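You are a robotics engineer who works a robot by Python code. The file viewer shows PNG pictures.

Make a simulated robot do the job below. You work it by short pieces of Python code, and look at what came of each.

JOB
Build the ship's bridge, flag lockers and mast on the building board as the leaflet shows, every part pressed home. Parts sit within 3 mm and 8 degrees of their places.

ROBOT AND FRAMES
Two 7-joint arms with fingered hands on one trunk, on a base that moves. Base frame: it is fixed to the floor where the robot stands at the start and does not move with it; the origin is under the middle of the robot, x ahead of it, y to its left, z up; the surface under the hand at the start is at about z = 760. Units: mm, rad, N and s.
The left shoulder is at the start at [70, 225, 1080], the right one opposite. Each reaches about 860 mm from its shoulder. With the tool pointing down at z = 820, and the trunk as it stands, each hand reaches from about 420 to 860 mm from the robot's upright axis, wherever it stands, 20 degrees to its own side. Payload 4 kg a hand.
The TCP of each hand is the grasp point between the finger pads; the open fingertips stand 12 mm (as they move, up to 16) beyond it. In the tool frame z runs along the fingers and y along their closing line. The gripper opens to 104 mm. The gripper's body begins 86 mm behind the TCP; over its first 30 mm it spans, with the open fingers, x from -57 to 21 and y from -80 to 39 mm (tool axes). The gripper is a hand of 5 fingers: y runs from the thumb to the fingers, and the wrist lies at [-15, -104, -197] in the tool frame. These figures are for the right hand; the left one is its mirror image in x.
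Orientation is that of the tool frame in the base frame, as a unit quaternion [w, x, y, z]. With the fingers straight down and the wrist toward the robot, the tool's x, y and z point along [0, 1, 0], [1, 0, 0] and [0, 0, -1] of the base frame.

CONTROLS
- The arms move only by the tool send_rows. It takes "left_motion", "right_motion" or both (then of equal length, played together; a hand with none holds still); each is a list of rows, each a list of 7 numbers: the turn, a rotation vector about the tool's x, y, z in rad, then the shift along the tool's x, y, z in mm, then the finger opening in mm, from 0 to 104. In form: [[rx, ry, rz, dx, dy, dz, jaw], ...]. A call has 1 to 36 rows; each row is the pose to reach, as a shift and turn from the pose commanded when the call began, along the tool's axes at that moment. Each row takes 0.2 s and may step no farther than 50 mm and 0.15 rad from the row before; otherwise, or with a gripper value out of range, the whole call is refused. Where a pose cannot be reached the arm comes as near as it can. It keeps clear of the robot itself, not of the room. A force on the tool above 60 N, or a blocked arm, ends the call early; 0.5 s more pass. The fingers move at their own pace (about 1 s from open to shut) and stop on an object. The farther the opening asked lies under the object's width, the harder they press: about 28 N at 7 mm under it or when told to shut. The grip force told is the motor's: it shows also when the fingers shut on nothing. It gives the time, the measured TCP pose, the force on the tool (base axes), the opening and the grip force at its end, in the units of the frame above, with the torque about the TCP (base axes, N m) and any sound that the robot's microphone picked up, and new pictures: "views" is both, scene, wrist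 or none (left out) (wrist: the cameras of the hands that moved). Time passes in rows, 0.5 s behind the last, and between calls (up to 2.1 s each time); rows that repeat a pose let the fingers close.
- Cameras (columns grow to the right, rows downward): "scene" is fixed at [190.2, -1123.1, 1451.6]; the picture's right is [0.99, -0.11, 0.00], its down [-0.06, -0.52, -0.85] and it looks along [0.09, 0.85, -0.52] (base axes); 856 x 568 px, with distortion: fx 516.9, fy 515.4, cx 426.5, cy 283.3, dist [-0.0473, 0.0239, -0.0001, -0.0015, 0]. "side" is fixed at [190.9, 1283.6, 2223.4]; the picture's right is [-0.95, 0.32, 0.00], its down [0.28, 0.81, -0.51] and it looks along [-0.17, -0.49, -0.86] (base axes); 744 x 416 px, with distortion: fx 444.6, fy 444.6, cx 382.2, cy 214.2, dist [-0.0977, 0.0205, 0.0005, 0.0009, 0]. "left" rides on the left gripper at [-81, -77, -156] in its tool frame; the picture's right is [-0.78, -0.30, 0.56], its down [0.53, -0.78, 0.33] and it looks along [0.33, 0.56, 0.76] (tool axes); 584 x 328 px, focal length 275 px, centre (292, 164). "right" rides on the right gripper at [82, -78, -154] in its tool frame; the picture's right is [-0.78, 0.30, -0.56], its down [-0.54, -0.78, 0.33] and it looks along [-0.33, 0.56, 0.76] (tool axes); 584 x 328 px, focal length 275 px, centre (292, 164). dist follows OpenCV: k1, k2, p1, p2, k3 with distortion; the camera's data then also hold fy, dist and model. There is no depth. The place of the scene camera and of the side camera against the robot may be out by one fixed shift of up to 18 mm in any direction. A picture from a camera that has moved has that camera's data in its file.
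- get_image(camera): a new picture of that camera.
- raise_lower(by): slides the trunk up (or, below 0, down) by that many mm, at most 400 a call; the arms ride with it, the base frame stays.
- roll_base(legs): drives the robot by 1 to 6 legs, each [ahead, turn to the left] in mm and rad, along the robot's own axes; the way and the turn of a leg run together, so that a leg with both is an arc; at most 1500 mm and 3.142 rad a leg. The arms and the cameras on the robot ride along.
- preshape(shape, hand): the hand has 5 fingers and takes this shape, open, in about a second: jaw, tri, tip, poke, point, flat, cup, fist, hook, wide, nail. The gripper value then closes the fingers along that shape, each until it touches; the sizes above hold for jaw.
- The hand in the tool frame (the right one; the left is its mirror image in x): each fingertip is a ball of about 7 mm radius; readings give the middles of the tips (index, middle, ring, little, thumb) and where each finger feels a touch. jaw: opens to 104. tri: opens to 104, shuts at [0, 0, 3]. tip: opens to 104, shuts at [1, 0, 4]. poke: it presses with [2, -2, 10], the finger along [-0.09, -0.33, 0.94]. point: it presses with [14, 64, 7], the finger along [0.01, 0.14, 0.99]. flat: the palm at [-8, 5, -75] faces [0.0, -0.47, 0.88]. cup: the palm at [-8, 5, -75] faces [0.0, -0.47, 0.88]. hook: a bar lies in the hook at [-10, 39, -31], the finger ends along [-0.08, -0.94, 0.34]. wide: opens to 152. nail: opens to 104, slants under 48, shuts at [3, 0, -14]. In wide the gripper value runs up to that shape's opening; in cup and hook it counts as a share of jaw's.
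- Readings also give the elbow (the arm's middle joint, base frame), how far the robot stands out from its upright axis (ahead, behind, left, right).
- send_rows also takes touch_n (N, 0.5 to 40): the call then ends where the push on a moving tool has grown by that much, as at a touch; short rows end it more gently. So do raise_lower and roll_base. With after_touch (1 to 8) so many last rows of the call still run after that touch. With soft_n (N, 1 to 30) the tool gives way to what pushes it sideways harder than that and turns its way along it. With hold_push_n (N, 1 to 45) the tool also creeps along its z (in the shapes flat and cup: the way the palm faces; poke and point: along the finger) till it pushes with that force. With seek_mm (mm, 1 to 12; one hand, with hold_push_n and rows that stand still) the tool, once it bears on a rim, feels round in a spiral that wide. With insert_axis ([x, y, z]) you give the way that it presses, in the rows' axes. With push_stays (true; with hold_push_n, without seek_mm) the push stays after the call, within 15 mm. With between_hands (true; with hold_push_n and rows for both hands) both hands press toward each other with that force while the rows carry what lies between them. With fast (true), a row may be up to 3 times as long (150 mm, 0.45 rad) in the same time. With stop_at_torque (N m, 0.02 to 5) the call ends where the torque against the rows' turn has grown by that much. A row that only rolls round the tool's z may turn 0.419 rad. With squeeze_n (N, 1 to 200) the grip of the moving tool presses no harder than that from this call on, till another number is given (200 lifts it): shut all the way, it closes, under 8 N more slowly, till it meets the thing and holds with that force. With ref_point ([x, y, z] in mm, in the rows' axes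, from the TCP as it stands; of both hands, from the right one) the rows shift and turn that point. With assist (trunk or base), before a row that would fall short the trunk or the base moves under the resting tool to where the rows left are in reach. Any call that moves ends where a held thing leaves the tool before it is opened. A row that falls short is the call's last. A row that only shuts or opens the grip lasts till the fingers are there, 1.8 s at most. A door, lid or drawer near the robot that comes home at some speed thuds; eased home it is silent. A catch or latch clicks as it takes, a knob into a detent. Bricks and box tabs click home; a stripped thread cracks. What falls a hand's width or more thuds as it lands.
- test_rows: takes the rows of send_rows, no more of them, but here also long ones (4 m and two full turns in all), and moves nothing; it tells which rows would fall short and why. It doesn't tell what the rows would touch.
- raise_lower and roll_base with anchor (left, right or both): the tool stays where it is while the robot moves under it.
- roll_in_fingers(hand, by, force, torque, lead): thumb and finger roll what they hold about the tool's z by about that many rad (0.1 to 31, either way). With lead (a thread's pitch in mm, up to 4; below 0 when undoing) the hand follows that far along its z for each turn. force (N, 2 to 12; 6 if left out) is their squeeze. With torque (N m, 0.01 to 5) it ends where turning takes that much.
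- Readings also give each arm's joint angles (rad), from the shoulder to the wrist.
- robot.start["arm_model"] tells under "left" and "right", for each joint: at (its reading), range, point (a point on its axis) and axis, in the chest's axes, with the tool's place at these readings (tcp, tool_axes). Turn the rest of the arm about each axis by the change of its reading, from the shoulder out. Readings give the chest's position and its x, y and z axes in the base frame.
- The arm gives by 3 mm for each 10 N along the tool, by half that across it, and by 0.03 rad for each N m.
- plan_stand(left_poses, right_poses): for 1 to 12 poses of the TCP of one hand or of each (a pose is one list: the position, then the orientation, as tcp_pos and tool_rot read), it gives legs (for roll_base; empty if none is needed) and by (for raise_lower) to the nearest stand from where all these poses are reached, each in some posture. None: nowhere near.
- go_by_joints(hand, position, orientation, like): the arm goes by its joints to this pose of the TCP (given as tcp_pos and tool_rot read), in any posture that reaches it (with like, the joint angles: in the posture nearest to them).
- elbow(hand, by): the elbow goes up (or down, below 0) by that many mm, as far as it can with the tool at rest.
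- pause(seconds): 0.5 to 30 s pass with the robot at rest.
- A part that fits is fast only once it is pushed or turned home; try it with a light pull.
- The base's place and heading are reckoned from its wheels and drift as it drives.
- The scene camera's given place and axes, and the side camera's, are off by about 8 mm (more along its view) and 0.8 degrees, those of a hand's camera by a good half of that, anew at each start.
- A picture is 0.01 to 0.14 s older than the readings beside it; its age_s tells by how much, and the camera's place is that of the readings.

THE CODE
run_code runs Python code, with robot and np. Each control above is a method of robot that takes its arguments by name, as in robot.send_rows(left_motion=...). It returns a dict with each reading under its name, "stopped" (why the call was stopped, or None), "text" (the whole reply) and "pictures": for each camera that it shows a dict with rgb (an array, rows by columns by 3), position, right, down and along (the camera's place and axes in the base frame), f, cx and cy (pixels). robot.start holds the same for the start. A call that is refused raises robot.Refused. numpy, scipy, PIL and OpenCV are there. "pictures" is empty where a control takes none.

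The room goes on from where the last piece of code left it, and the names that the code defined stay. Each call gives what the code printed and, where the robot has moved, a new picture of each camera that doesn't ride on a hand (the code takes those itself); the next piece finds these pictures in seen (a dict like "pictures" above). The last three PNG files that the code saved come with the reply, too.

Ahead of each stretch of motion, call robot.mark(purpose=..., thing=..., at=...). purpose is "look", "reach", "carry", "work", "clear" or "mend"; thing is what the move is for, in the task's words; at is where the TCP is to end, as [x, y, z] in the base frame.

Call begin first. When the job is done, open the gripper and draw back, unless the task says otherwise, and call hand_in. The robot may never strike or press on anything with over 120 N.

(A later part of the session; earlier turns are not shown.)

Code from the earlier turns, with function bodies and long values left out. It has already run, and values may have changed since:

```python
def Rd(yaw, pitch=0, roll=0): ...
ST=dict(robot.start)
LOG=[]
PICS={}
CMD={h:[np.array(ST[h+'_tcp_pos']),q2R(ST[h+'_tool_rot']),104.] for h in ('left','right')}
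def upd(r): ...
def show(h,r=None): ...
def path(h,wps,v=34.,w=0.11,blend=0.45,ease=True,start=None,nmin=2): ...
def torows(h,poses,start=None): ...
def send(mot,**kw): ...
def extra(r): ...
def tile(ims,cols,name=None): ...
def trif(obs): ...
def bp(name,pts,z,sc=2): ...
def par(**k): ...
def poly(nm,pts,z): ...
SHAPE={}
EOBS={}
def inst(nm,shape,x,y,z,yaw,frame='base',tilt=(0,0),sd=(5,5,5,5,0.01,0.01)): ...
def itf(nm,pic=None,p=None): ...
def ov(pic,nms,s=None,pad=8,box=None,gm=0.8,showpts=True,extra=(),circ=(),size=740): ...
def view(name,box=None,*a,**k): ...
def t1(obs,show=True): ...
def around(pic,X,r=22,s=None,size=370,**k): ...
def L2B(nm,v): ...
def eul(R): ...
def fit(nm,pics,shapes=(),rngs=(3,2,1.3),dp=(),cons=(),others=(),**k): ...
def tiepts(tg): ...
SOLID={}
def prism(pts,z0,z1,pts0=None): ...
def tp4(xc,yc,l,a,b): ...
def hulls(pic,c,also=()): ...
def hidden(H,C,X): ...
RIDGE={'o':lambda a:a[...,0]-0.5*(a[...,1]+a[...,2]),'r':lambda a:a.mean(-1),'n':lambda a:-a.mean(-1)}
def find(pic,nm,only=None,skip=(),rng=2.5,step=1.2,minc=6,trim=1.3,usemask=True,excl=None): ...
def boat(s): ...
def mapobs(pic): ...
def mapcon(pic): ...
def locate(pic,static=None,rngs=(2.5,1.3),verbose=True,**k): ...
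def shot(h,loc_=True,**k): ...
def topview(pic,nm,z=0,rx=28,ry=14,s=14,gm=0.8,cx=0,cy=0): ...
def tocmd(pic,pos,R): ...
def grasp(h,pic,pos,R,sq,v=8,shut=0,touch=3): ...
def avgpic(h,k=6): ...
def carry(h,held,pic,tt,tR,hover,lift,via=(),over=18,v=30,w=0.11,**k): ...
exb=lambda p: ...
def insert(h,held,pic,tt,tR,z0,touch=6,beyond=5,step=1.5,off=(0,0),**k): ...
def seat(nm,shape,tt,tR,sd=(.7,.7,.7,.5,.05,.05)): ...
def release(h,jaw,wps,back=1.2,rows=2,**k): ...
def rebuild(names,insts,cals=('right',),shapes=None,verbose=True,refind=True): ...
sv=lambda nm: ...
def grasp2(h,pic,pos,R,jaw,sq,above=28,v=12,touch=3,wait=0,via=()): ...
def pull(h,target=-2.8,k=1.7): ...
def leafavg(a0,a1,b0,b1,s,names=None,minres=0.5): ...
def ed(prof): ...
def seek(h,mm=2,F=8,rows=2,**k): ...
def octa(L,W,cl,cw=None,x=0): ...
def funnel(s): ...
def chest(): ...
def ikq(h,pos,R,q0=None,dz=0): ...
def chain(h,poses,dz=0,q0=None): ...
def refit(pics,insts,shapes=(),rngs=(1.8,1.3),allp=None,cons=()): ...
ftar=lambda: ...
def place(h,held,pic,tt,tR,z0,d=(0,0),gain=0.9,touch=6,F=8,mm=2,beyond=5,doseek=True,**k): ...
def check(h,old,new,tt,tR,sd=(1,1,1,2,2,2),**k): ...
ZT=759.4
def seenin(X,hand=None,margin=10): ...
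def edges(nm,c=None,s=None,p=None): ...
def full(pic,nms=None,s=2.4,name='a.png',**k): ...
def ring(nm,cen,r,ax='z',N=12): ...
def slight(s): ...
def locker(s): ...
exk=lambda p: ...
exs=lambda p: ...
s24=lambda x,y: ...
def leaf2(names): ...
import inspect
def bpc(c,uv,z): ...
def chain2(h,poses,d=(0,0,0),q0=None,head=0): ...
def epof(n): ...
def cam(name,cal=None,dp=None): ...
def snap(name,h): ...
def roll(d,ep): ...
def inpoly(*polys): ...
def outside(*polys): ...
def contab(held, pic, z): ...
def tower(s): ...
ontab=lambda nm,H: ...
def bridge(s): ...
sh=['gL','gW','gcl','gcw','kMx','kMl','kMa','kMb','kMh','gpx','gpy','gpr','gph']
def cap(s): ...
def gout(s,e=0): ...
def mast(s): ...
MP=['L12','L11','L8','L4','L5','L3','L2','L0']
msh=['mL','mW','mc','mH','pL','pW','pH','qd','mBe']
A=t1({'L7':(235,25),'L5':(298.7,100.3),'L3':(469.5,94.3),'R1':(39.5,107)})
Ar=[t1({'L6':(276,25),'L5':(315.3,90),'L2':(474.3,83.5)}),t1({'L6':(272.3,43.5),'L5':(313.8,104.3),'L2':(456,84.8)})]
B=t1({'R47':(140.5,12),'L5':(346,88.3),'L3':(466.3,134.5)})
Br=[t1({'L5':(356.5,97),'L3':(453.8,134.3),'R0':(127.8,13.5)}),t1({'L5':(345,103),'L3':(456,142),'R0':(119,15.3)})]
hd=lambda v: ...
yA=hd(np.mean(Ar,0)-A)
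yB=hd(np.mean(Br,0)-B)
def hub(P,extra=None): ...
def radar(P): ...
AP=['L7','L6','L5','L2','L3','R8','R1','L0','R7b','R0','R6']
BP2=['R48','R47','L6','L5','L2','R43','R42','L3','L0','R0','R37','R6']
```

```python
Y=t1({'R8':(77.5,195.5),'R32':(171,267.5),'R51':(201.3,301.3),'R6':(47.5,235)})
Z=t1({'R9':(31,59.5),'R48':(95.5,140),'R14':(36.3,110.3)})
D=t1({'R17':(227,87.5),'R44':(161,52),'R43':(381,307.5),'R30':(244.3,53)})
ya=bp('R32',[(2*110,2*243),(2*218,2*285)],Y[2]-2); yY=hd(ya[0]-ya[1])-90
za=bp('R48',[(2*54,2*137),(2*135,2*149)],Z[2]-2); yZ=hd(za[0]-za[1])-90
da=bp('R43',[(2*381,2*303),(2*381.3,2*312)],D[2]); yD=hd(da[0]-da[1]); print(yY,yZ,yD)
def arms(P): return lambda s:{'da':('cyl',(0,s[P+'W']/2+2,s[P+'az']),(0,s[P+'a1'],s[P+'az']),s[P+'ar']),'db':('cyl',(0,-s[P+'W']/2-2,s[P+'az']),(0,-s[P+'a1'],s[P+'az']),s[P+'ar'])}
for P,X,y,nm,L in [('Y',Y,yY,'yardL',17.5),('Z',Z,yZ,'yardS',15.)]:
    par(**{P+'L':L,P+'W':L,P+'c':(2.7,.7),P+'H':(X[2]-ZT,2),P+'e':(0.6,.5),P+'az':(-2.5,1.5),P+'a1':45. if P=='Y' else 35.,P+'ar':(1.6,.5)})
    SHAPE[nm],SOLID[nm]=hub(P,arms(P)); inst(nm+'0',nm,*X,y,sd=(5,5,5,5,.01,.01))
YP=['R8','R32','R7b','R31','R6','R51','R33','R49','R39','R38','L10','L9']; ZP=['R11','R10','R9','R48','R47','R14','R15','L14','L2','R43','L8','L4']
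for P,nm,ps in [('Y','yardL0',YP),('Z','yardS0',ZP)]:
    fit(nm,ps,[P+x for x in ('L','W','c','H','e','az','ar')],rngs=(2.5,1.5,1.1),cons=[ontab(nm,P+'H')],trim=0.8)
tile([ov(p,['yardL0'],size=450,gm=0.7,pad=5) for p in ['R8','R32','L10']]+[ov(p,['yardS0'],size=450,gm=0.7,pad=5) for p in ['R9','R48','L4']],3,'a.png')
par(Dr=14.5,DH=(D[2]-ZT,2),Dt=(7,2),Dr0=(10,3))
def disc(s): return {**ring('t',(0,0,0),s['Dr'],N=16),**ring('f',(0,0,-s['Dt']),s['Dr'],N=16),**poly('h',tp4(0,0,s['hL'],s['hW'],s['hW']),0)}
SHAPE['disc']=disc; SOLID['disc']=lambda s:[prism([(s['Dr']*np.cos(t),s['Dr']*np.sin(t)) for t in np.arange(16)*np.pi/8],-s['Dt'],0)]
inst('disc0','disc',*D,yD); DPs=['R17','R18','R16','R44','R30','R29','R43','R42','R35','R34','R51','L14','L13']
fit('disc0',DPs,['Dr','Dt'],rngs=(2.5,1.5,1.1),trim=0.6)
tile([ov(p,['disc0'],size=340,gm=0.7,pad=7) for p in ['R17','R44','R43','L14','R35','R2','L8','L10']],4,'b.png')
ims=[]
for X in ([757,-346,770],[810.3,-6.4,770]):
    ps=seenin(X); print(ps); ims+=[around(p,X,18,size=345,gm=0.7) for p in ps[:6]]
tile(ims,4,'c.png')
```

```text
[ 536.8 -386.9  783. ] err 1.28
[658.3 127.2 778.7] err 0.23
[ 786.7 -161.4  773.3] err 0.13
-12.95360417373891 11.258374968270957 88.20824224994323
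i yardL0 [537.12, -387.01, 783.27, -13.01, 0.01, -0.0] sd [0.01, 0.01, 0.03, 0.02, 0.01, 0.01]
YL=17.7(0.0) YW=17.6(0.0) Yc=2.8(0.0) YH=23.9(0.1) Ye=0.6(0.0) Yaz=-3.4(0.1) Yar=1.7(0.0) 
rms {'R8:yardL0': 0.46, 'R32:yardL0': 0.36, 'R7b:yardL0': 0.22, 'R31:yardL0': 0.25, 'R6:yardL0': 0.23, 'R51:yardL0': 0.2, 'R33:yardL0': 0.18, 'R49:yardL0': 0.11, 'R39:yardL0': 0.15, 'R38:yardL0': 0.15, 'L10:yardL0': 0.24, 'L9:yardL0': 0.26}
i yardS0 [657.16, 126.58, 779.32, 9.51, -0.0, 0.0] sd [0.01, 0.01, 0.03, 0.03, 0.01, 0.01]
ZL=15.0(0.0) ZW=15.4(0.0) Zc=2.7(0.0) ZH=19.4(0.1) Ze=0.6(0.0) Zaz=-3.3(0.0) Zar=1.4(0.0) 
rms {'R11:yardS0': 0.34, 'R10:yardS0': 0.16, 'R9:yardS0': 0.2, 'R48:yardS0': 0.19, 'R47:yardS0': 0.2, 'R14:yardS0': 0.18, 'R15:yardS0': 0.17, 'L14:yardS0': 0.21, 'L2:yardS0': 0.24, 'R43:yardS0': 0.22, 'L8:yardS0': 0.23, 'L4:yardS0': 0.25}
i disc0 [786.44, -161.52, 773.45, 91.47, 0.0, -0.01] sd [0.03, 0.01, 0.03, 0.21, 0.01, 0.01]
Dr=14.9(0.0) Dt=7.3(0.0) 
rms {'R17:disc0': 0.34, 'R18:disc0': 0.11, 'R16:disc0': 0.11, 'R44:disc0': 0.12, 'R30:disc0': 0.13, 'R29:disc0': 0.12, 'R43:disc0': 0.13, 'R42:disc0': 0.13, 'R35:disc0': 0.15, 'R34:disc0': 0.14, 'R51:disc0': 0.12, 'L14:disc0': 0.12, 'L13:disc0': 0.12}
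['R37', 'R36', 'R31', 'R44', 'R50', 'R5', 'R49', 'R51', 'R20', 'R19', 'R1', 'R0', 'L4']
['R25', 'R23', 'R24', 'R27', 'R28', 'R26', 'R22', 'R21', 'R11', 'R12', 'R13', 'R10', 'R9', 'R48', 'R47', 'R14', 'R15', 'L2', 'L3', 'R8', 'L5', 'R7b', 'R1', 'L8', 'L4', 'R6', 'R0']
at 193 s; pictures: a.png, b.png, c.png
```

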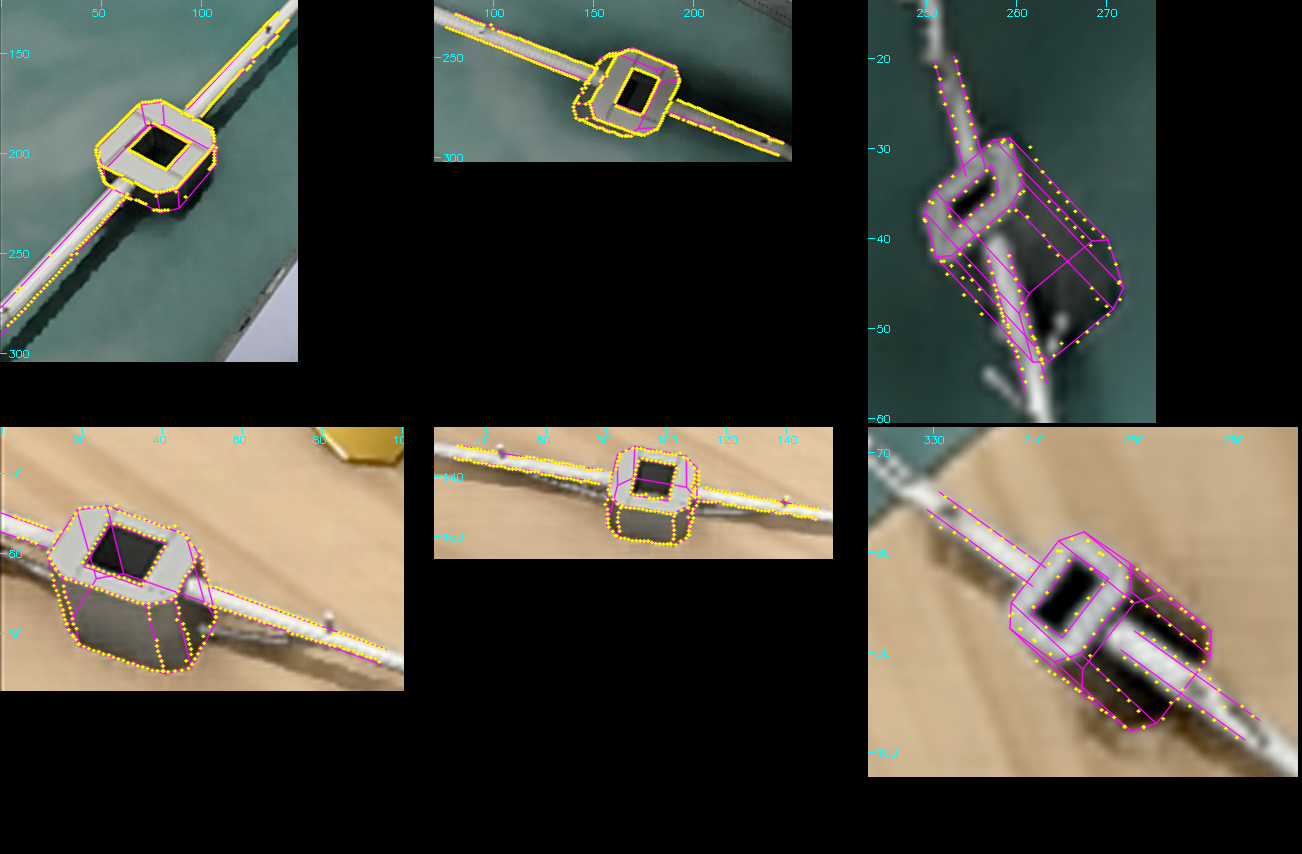

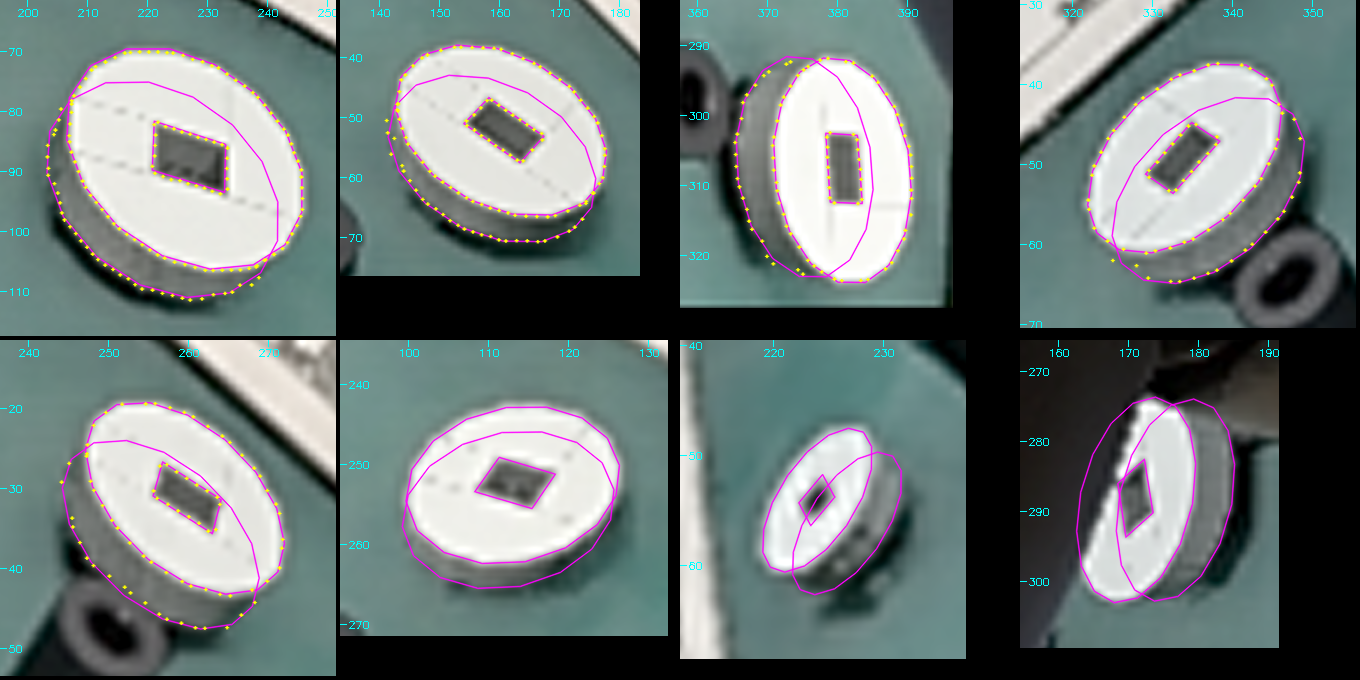

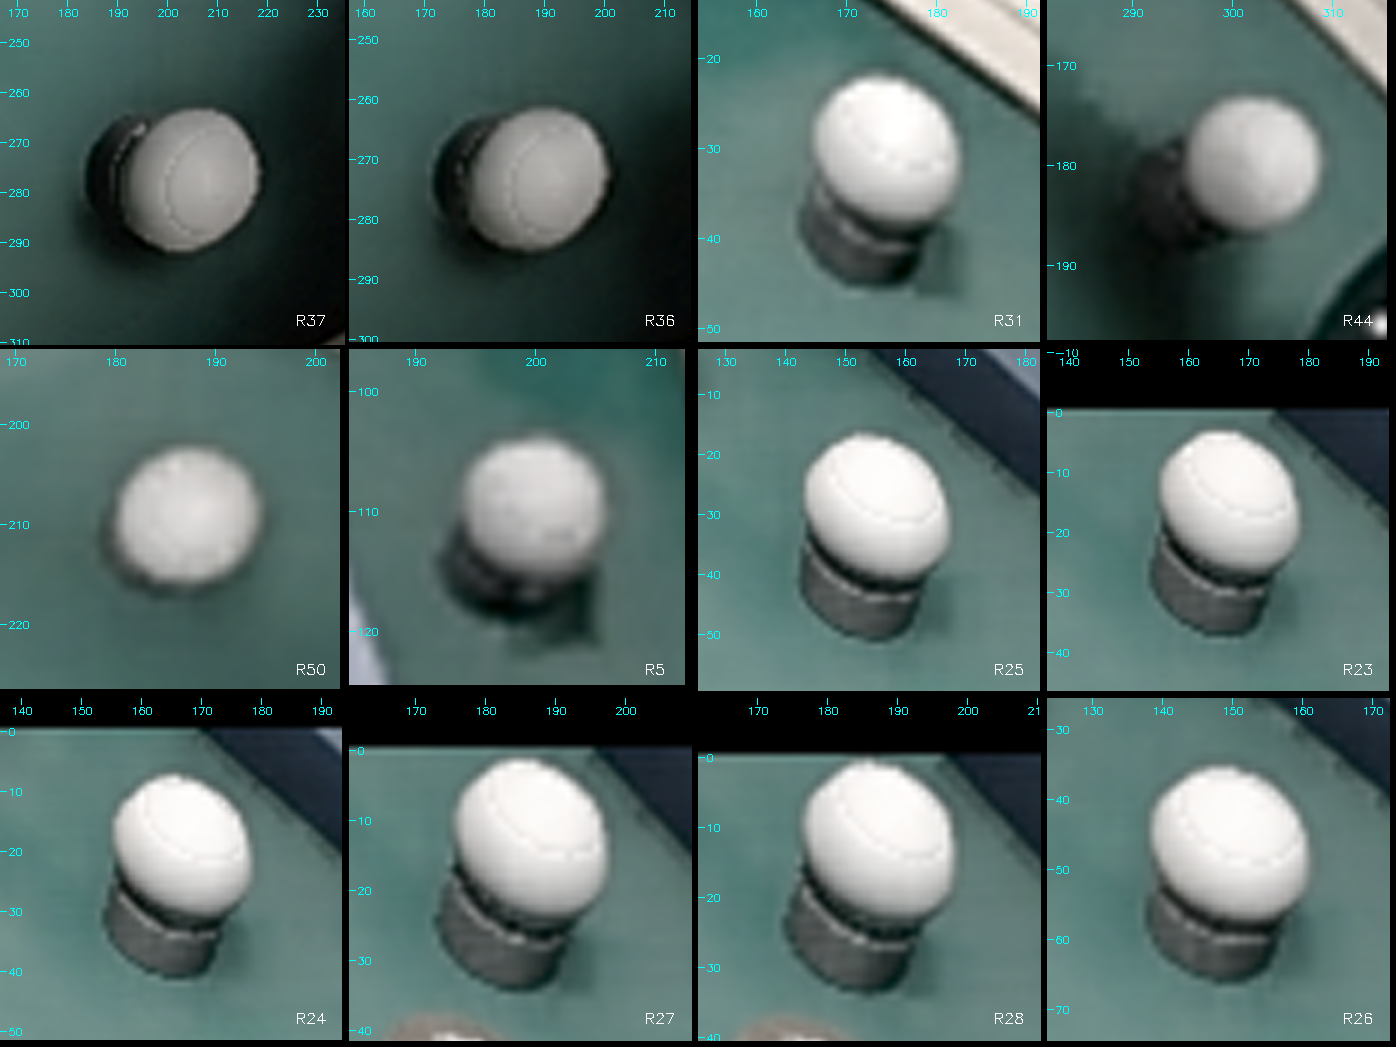

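```python
par(Rr=6.5,Rb=6.,Rz=(14.5,2),Rh=(8.5,2))
def radome(s): return {'g':('sph',(0,0,0),s['Rr']),**ring('cf',(0,0,-s['Rz']),s['Rb']),**ring('cb',(0,0,-s['Rz']+s['Rh']),s['Rb']),'d':('cyl',(0,0,-s['Rz']),(0,0,-s['Rz']+s['Rh']),s['Rb'])}
SHAPE['rad']=radome
SOLID['rad']=lambda s:[prism([(s['Rb']*np.cos(t),s['Rb']*np.sin(t)) for t in np.arange(12)*np.pi/6],-s['Rz'],-s['Rz']+s['Rh']),np.array([(s['Rr']*np.cos(a)*np.cos(b),s['Rr']*np.sin(a)*np.cos(b),s['Rr']*np.sin(b)) for a in np.arange(12)*np.pi/6 for b in np.linspace(-1.4,1.4,7)])]
inst('rad1','rad',757,-346,774,0,sd=(5,5,5,.01,.01,.01)); inst('rad2','rad',810.3,-6.4,774,0,sd=(5,5,5,.01,.01,.01))
RP1=['R37','R36','R31','R44','R50','R5']; RP2=['R25','R24','R26','R22','R48','R47','L5','L4','R14']
fit('rad1',RP1,['Rr'],only=['g'],trim=0.2); fit('rad2',RP2,['Rr'],only=['g'],trim=0.2)
fit('rad2',RP2,['Rr','Rb','Rz','Rh'],trim=0.2,rngs=(2,1.3),cons=[ontab('rad2','Rz')])
tile([ov(p,['rad1'],size=340,gm=0.7,pad=5) for p in RP1[:4]]+[ov(p,['rad2'],size=340,gm=0.7,pad=5) for p in ['R25','R26','R48','L5']],4,'a.png')
for n in ['R45','R46','R47','R48','R49']: print(n,PICS[n]['tips'])
for L in LOG:
    if L.get('right_shape')=='tip' and L.get('right_finger_gap',99)<30 and L.get('right_grip_force',0)>3: print(L['time'],L['right_finger_gap'],L['right_grip_force'],L['right_fingertips'][0],L['right_fingertips'][4],L.get('right_touch'))
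```

```text
i rad1 [757.01, -346.0, 774.6, 0.0, 0.0, 0.0] sd [0.04, 0.03, 0.07, 0.01, 0.01, 0.01]
Rr=7.1(0.0) 
rms {'R37:rad1': 0.33, 'R36:rad1': 0.34, 'R31:rad1': 0.3, 'R44:rad1': 0.02, 'R50:rad1': 0.19, 'R5:rad1': 0.26}
i rad2 [809.68, -6.58, 775.07, 0.0, 0.0, 0.0] sd [0.06, 0.02, 0.07, 0.01, 0.01, 0.01]
Rr=7.0(0.0) 
rms {'R25:rad2': 0.81, 'R24:rad2': 0.25, 'R26:rad2': 0.21, 'R22:rad2': 0.19, 'R48:rad2': 0.16, 'R47:rad2': 0.19, 'L5:rad2': 0.45, 'L4:rad2': 0.18, 'R14:rad2': 0.14}
i rad2 [809.91, -6.59, 774.83, 0.0, -0.0, -0.0] sd [0.04, 0.01, 0.05, 0.01, 0.01, 0.01]
Rr=7.0(0.0) Rb=6.4(0.0) Rz=15.2(0.1) Rh=8.7(0.1) 
rms {'R25:rad2': 0.93, 'R24:rad2': 0.19, 'R26:rad2': 0.19, 'R22:rad2': 0.17, 'R48:rad2': 0.18, 'R47:rad2': 0.23, 'L5:rad2': 0.27, 'L4:rad2': 0.21, 'R14:rad2': 0.13}
R45 [[0.0, 18.1, 4.5], [-8.7, -3.9, -48.2], [-25.0, -7.1, -55.6], [-36.0, -8.1, -61.6], [0.0, -20.9, 3.0]]
R46 [[0.7, 10.5, 4.2], [-8.2, -3.0, -56.9], [-25.7, -5.2, -64.3], [-36.6, -6.7, -70.7], [0.0, -13.6, 3.0]]
R47 [[0.7, 10.5, 4.2], [-8.0, -1.8, -59.1], [-25.3, -4.1, -65.6], [-37.4, -6.2, -69.9], [1.4, -12.4, 2.9]]
R48 [[0.7, 10.5, 4.2], [-8.0, -1.8, -59.1], [-25.3, -4.1, -65.6], [-37.4, -6.2, -69.9], [-1.0, -13.4, 1.9]]
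R49 [[-0.4, 20.6, 4.3], [-8.7, -3.5, -46.7], [-24.9, -6.6, -55.2], [-36.0, -8.0, -62.1], [-0.3, -20.6, 2.6]]
55.2 29.8 4.4 [-0.6, 20.2, 4.4] [0.3, -22.5, 3.5] None
58.3 11.7 15.6 [7.3, 8.6, 3.5] [-1.1, -10.5, 1.3] [[5.7, 3.9, 3.7], None, None, None, [-1.0, -7.4, 5.2]]
68.2 10.3 6.4 [1.3, 12.0, 3.7] [-0.6, -12.4, 2.9] [[1.2, 8.3, 3.5], None, None, None, [-1.1, -6.8, 2.2]]
70.9 9.6 6.1 [1.3, 12.0, 3.7] [-0.6, -12.4, 2.9] [[0.6, 6.5, 4.1], None, None, None, [0.3, -6.6, 2.2]]
73.2 9.5 6.1 [1.3, 12.0, 3.7] [-0.6, -12.4, 2.9] [[0.7, 7.7, 3.7], None, None, None, [1.2, -8.7, 3.4]]
74.0 9.4 6.1 [1.3, 12.0, 3.7] [-0.6, -12.4, 2.9] [[0.8, 7.3, 4.6], None, None, None, [0.4, -6.5, 2.6]]
145.9 10.2 5.9 [0.7, 10.5, 4.2] [0.0, -13.6, 3.0] [[0.4, 6.7, 4.2], None, None, None, [0.8, -7.7, 2.9]]
149.7 8.7 6.4 [0.7, 10.5, 4.2] [1.4, -12.4, 2.9] [[1.1, 6.9, 4.2], None, None, None, [0.5, -6.9, 3.1]]
152.1 10.9 5.6 [0.7, 10.5, 4.2] [-1.0, -13.4, 1.9] [[0.5, 6.7, 3.8], None, None, None, [-0.1, -6.8, 2.7]]
152.9 10.6 6.0 [0.7, 10.5, 4.2] [1.2, -13.5, 2.3] [[0.5, 5.4, 3.2], None, None, None, [1.4, -7.5, 2.1]]
153.8 10.6 6.0 [0.7, 10.5, 4.2] [1.2, -13.5, 2.3] [[0.6, 5.7, 4.5], None, None, None, [1.3, -8.2, 2.9]]
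at 193 s; pictures: a.png
```

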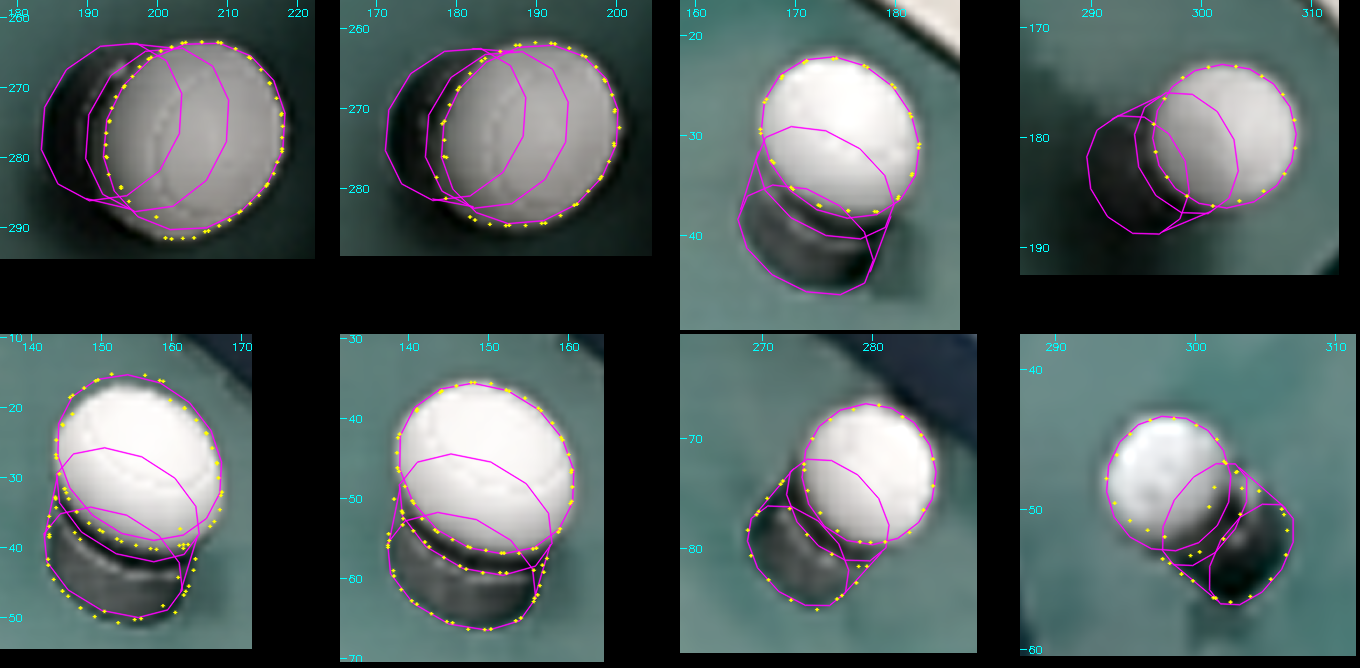

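```python
def tst(h,P_,dz=0,lab=''):
    o=[]; 
    rows=torows(h,[(np.array(p,float)-[0,0,dz],R,30) for p,R in P_])
    try: t=robot.test_rows(**{h+'_motion':rows})['text'].split('\n')[0][:230]
    except Exception as e: t='refused '+str(e)[:150]
    print(lab,dz,t)
M=[618,-50]
seqL={'cap':[([640,0,945],Rd(-11,0,6)),([591,-190,900],Rd(-11,0,6)),([591,-190,862],Rd(-11,0,6))],
 'mast2':[([647,282,950],Rd(2,0,-10)),([647,282,848],Rd(2,0,-10)),([647,250,990],Rd(2,0,-10)),(M+[1000],Rd(-101,0,-10)),(M+[958],Rd(-101,0,-10)),(M+[1050],Rd(-101,0,-10))],
 'mast92':[([647,282,950],Rd(92,0,-10)),([647,282,848],Rd(92,0,-10)),([647,250,990],Rd(92,0,-10)),(M+[1000],Rd(-11,0,-10)),(M+[958],Rd(-11,0,-10)),(M+[1050],Rd(-11,0,-10))],
 'colA':[([800,91,900],Rd(52,0,-25)),([852,91,781],Rd(52,0,-25)),([800,60,1000],Rd(30,0,-25)),(M+[1055],Rd(-11,0,-25)),(M+[925],Rd(-11,0,-25))],
 'colB':[([793,137,900],Rd(-21)),([793,137,778],Rd(-21)),([750,100,1000],Rd(-21)),(M+[1050],Rd(-11)),(M+[972],Rd(-11))],
 'yardS':[([657,127,900],Rd(9.5)),([657,127,775],Rd(9.5)),([657,127,1000],Rd(-30)),(M+[1050],Rd(-101)),(M+[992],Rd(-101))],
 'ant':[([663,458,900],Rd(0)),([663,458,773],Rd(0)),([657,300,1000],Rd(0)),(M+[1045],Rd(-11)),(M+[1022],Rd(-11)),(M+[1080],Rd(-11))]}
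seqR={'brg':[([653,-482,774],Rd(-10)),([640,-300,910],Rd(-10)),([619,-43,900],Rd(-11)),([619,-43,867],Rd(-11))],
 'rad':[([757,-346,772],Rd(40)),([640,-100,920],Rd(40)),([640,-33,882],Rd(40)),([780,-20,900],Rd(40)),([810,-7,772],Rd(40))],
 'rad0':[([780,-20,900],Rd(0)),([810,-7,772],Rd(0)),([604,-26,900],Rd(30))],
 'yardL':[([537,-387,779],Rd(-13)),([560,-300,1000],Rd(20)),(M+[1055],Rd(79)),(M+[949],Rd(79))],
 'yardS':[([657,127,900],Rd(9.5)),([657,127,775],Rd(9.5)),([657,127,1000],Rd(30)),(M+[1050],Rd(79)),(M+[992],Rd(79))],
 'disc':[([786,-161,900],Rd(70)),([786,-161,773],Rd(70)),(M+[1045],Rd(57)),(M+[1010],Rd(57))]}
for dz in (0,70,120):
    for k,v in seqL.items(): tst('left',v,dz,'L '+k)
    for k,v in seqR.items(): tst('right',v,dz,'R '+k)
print(ST['trunk travel left (down, up)'])
```

```text
L cap 0 every row is in reach
L mast2 0 every row is in reach
L mast92 0 every row is in reach
L colA 0 every row is in reach
L colB 0 every row is in reach
L yardS 0 every row is in reach
L ant 0 every row is in reach
R brg 0 right hand would fall short: row 3, 4 (row 3: the arm would meet the other arm; short by 42.0 mm and 0.0 rad; the last pose is in reach with the trunk moved by -150.0 mm; with assist the robot looks for a place from which the rows
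R rad 0 every row is in reach
R rad0 0 right hand would fall short: row 3 (row 3: the arm would meet the other arm; short by 89.0 mm and 0.192 rad; the last pose is in reach with the trunk moved by -150.0 mm; with assist the robot looks for a place from which the rows 
R yardL 0 every row is in reach
R yardS 0 right hand would fall short: row 1, 2, 3, 4 (row 1: the arm would meet the other arm; short by 184.0 mm and 0.122 rad; another posture of the arm reaches the last pose; with assist the robot looks for a place from which the rows a
R disc 0 every row is in reach
L cap 70 every row is in reach
L mast2 70 every row is in reach
L mast92 70 every row is in reach
L colA 70 every row is in reach
L colB 70 every row is in reach
L yardS 70 every row is in reach
L ant 70 every row is in reach
R brg 70 right hand would fall short: row 3, 4 (row 3: the arm would meet the other arm; short by 57.0 mm and 0.0 rad; the last pose is in reach with the trunk moved by 150.0 mm; with assist the robot looks for a place from which the rows 
R rad 70 every row is in reach
R rad0 70 right hand would fall short: row 2, 3 (row 2: the arm would meet the other arm; short by 66.0 mm and 0.0 rad; the last pose is in reach with the trunk moved by 50.0 mm; with assist the robot looks for a place from which the rows a
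R yardL 70 every row is in reach
R yardS 70 right hand would fall short: row 1, 2, 3, 4 (row 1: the arm would meet the other arm; short by 206.0 mm and 0.14 rad; another posture of the arm reaches the last pose; with assist the robot looks for a place from which the rows ar
R disc 70 every row is in reach
L cap 120 every row is in reach
L mast2 120 every row is in reach
L mast92 120 every row is in reach
L colA 120 every row is in reach
L colB 120 every row is in reach
L yardS 120 every row is in reach
L ant 120 every row is in reach
R brg 120 right hand would fall short: row 3, 4 (row 3: the arm would meet the other arm; short by 47.0 mm and 0.0 rad; the last pose is in reach with the trunk moved by 100.0 mm; with assist the robot looks for a place from which the rows 
R rad 120 right hand would fall short: row 3, 4, 5 (row 3: the arm would meet the other arm; short by 5.0 mm and 0.0 rad; another posture of the arm reaches the last pose; with assist the robot looks for a place from which the rows are in r
R rad0 120 right hand would fall short: row 1, 2, 3 (row 1: the arm would meet the other arm; short by 36.0 mm and 0.017 rad; another posture of the arm reaches the last pose; with assist the robot looks for a place from which the rows are i
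R yardL 120 every row is in reach
R yardS 120 right hand would fall short: row 1, 2, 3, 4 (row 1: the arm would meet the other arm; short by 215.0 mm and 0.14 rad; another posture of the arm reaches the last pose; with assist the robot looks for a place from which the rows ar
R disc 120 every row is in reach
[-651.0, 289.0]
at 193 s; pictures: scene, side
```

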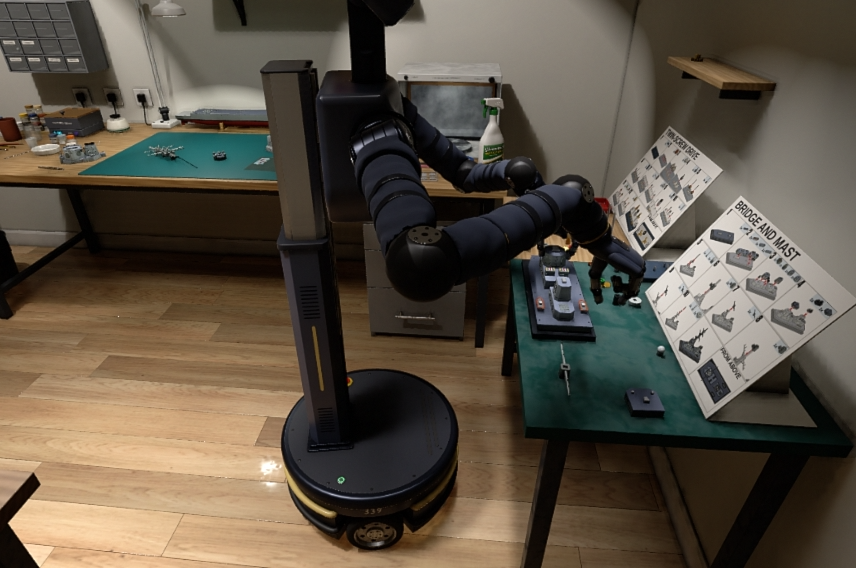

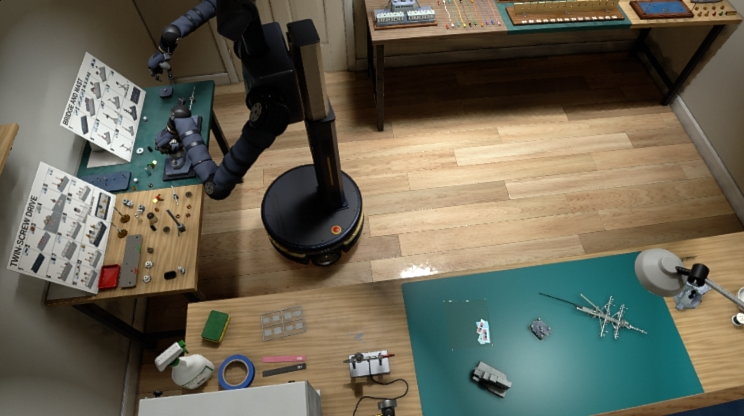

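```python
sc=seen['scene']; sd_=seen['side']
X,e=trif([(sc,np.array([492,104.])),(sd_,np.array([170,352.]))]); print('bottle top',X,e)
assert X[1]>720
robot.mark(purpose='reach',thing='bridge',at=[654,-482,774])
r=upd(robot.preshape(shape='tri',hand='right')); CMD['right'][2]=104
t,R=itf('brg0'); gRR=Rd(eul(R)[0]-90); gpR=t+[0,0,-3]
p,Rc,_=CMD['left']; p=p-[0,0,1.8]; gRL=Rd(-93,0,7); gpL=np.array([711.3,461.4,ZT+14])
psL=[(p,Rc,66)]*2+path('left',[(p+[0,0,62],Rc,66),([690,150,945],Rd(-45,0,3),56),([711,400,940],Rd(-88,0,7),46),(gpL+[0,0,100],gRL,46),(gpL+[0,0,42],gRL,46)],start=[p,Rc,66],v=38)
psR=path('right',[(gpR+[-8,15,90],gRR,76),(gpR+[0,0,45],gRR,74)],v=24)
print(len(psL),len(psR),robot.test_rows(left_motion=torows('left',psL))['text'][:200])
robot.mark(purpose='reach',thing='funnel cap and bridge',at=gpL.round().tolist())
r=send({'left':psL,'right':psR}); show('left'); show('right'); extra(r); print(ST['left_elbow'])
nl=shot('left'); nr=shot('right'); print(nl,nr)
full(nl,['cap0']); full(nr,['brg0'],name='b.png')
```

```text
bottle top [ 642.5  819.  1012.5] [[-2.8  2.5]
 [ 3.1 -3.9]]
22 9 every row is in reach
left fingertips at the last pose, as now bent (base frame): [[699.0, 436.0, 814.0], [716.0, 435.0, 817.0], [726.0, 467.0, 886.0], [737.0, 468.0, 894.0], [711.0, 496.0, 816.0]]
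left t 199.0 pos [708.6 463.3 818. ] ypr [-93.1  -0.1   6.8] F [0.4, -0.6, 0.7] M [0.01, 0.0, 0.04] gap 46.1 grip 0.1 stopped None
   q [1.009, 0.82, -0.714, 0.658, 1.656, -1.655, -1.963] chest [139.8, -1.1, 1155.1]
right t 199.0 pos [ 653.7 -480.5  820.4] ypr [-9.8  0.  -0.2] F [-0.2, -0.7, 1.4] M [0.03, -0.03, 0.0] gap 71.7 grip 0.0 stopped None
   q [0.291, 1.344, -0.527, 1.74, 0.941, -0.833, 0.634] chest [139.8, -1.1, 1155.1]
  >> left joints allow a turn about the tool's z of: [0.349, -4.887]
  >> right joints allow a turn about the tool's z of: [2.793, -2.967]
[416.6, 454.6, 1043.2]
d L15 [0.15, 0.42, 0.32, 0.17, 0.15, 0.07] sd [0.67, 0.66, 0.68, 0.43, 0.38, 0.37]
rms {}
map 53 0.04
true-cmd [-1.94, 0.63, 2.52] [-0.15, -0.04, -0.22]
d R52 [0.09, 0.36, -0.0, -0.24, 0.37, -0.31] sd [0.83, 0.82, 0.79, 0.31, 0.25, 0.28]
rms {}
map 13 0.04
true-cmd [-0.83, 0.37, 0.74] [-0.28, -0.01, -0.15]
L15 R52
at 199 s; pictures: scene, side, a.png, b.png
```

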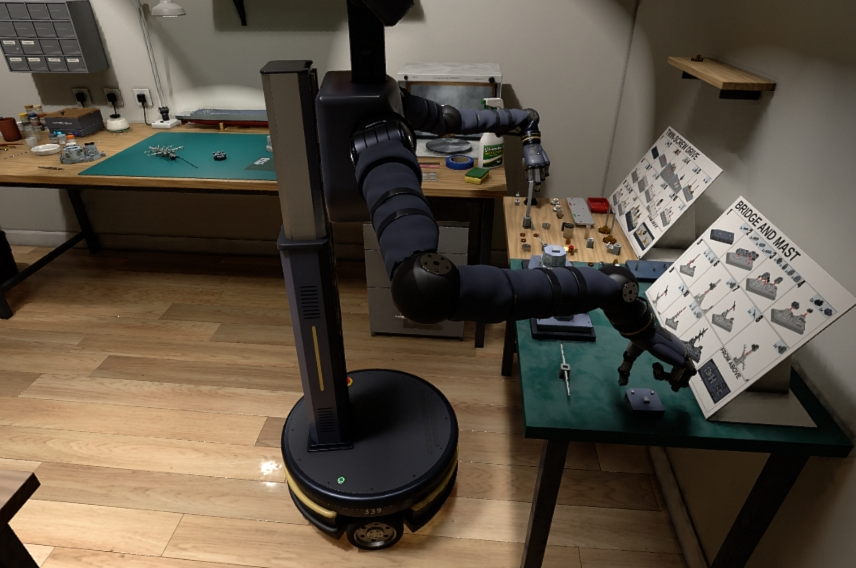

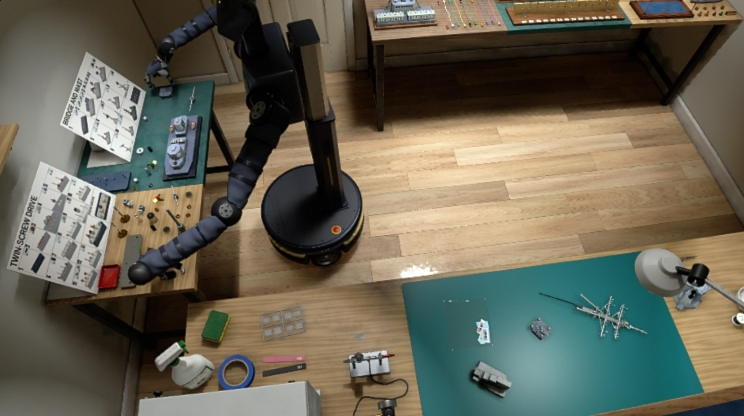

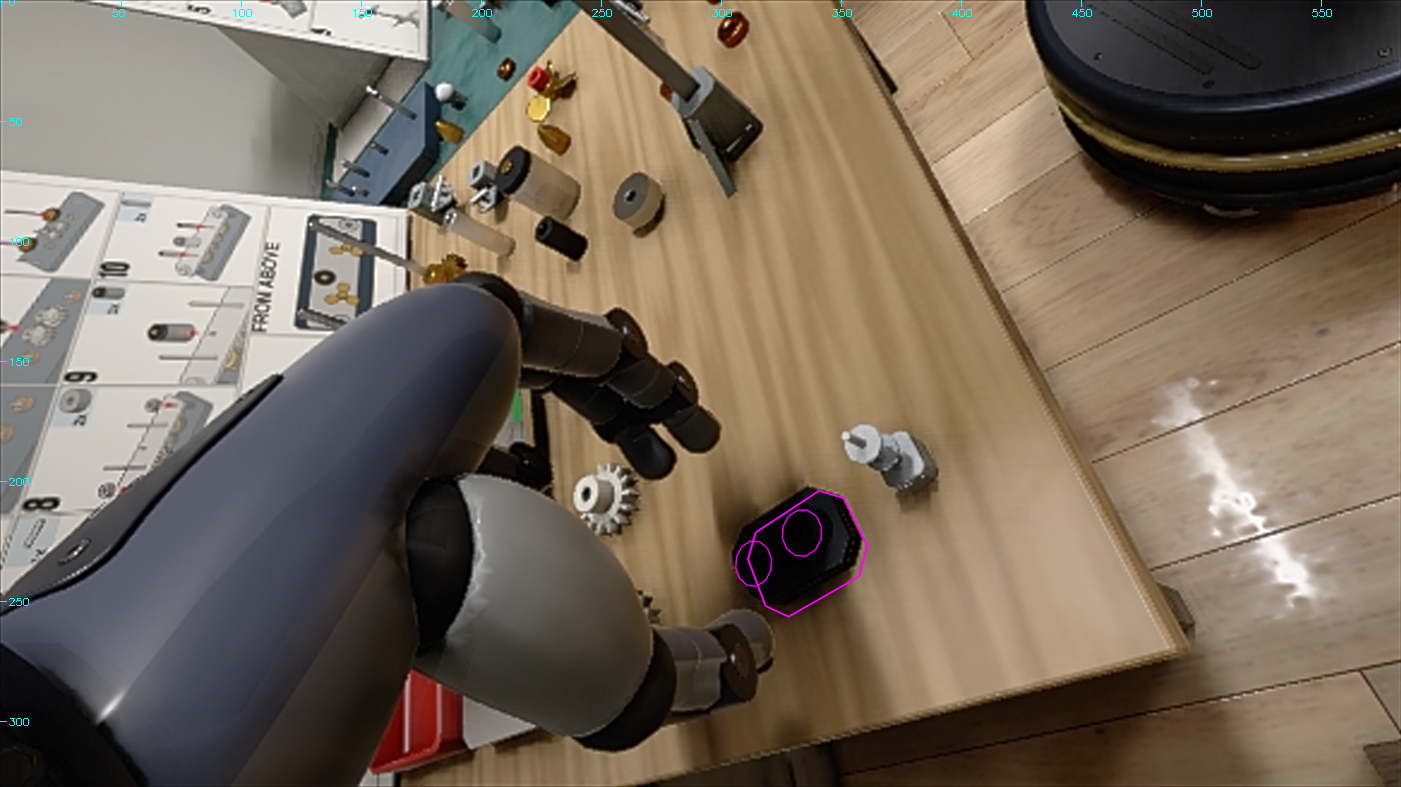

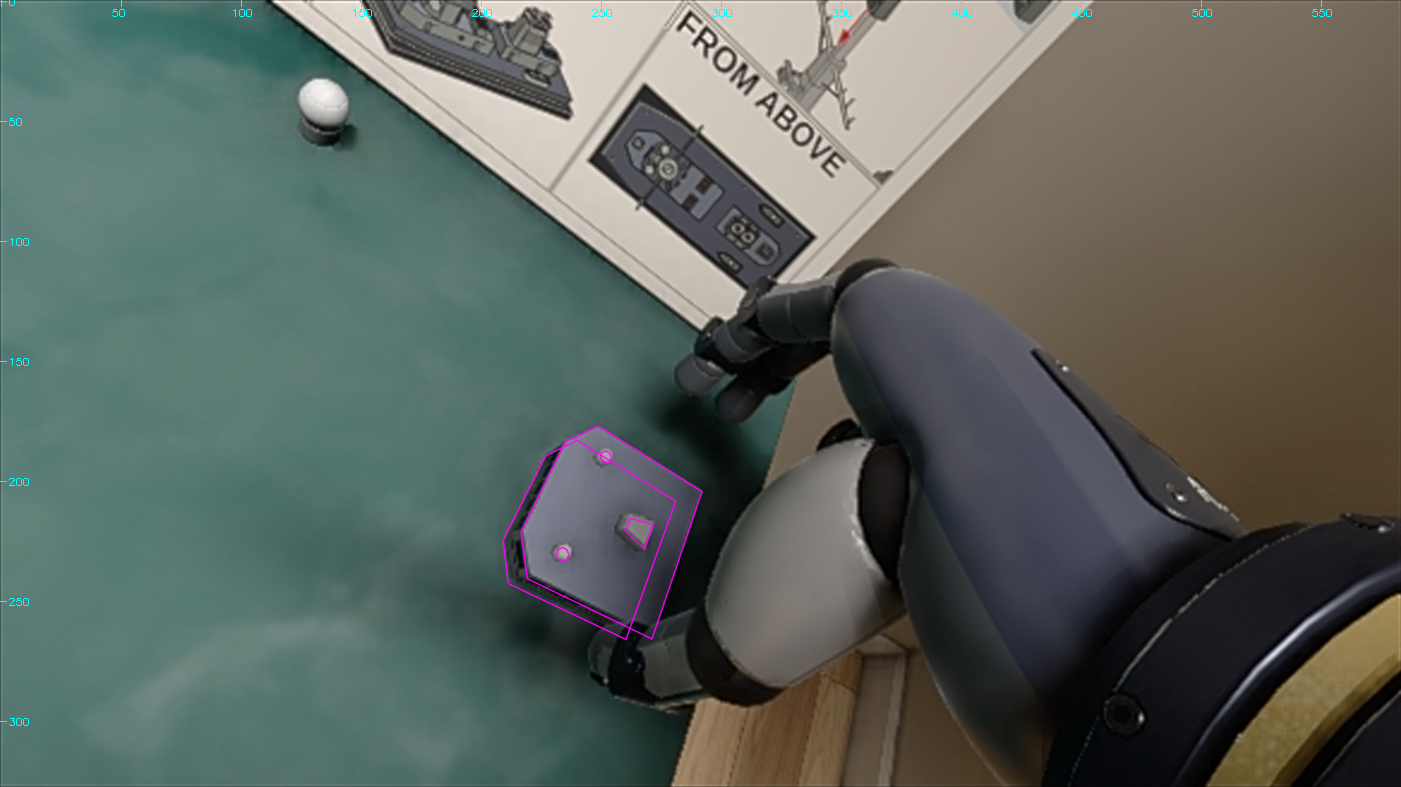

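```python
par(cL=(41,2),cW=(27,2),cc=(6,1),cH=(9,1.5),cpx=(10,1),cpr=(7,.7),cph=(7,1.5))
inst('cap0','cap',710.8,460,ZT+9,-3)
def cap(s):
    O=octa(s['cL'],s['cW'],s['cc'])
    return {**poly('t',O,0),**poly('f',O,-s['cH']),**ring('ca',(s['cpx'],0,s['cph']),s['cpr']),**ring('cb',(-s['cpx'],0,s['cph']),s['cpr']),**{f's{i}':(np.r_[O[i],0],np.r_[O[i],-s['cH']]) for i in range(8)}}
SHAPE['cap']=cap
for k in [k for k in EOBS if k[1]=='cap0']: del EOBS[k]
bx=(295,190,395,262)
tile([view('L15',bx,9,gm=0.35),ov('L15',['cap0'],box=bx,s=9,gm=0.35)],1,'a.png')
par(gW=(56,1),gWa=(56,1))
BP=['R52','R41','R40','R31','R51','L10','L9']
fit('brg0',BP,sh+['gH','gB','gWa'],rngs=(2,1.2),cons=[ontab('brg0','gH'),mapcon('R52')],dp=['R52'],minc=4)
tile([ov('R52',['brg0'],size=800,gm=0.7),ov('R31',['brg0'],size=600,gm=0.7)],2,'b.png')
```

```text
i brg0 [653.68, -482.2, 776.9, 80.52, 0.0, 0.0] sd [0.02, 0.04, 0.05, 0.06, 0.01, 0.01]
d R52 [0.11, 0.45, -0.03, -1.23, 0.74, 0.45] sd [0.75, 0.78, 0.45, 0.16, 0.18, 0.18]
gL=56.3(0.1) gW=57.0(0.1) gcl=8.1(0.1) gcw=11.4(0.1) kMx=-6.5(0.1) kMl=8.9(0.1) kMa=9.2(0.2) kMb=4.9(0.2) kMh=6.4(0.1) gpx=13.8(0.1) gpy=18.2(0.0) gpr=2.2(0.0) gph=3.8(0.1) gH=17.9(0.1) gB=-0.1(0.0) gWa=56.4(0.1) 
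rms {'R41:brg0': 0.23, 'R40:brg0': 0.2, 'R31:brg0': 0.23, 'R51:brg0': 0.15, 'L10:brg0': 0.12, 'L9:brg0': 0.12, 'R52:brg0': 0.09}
at 199 s; pictures: a.png, b.png
```

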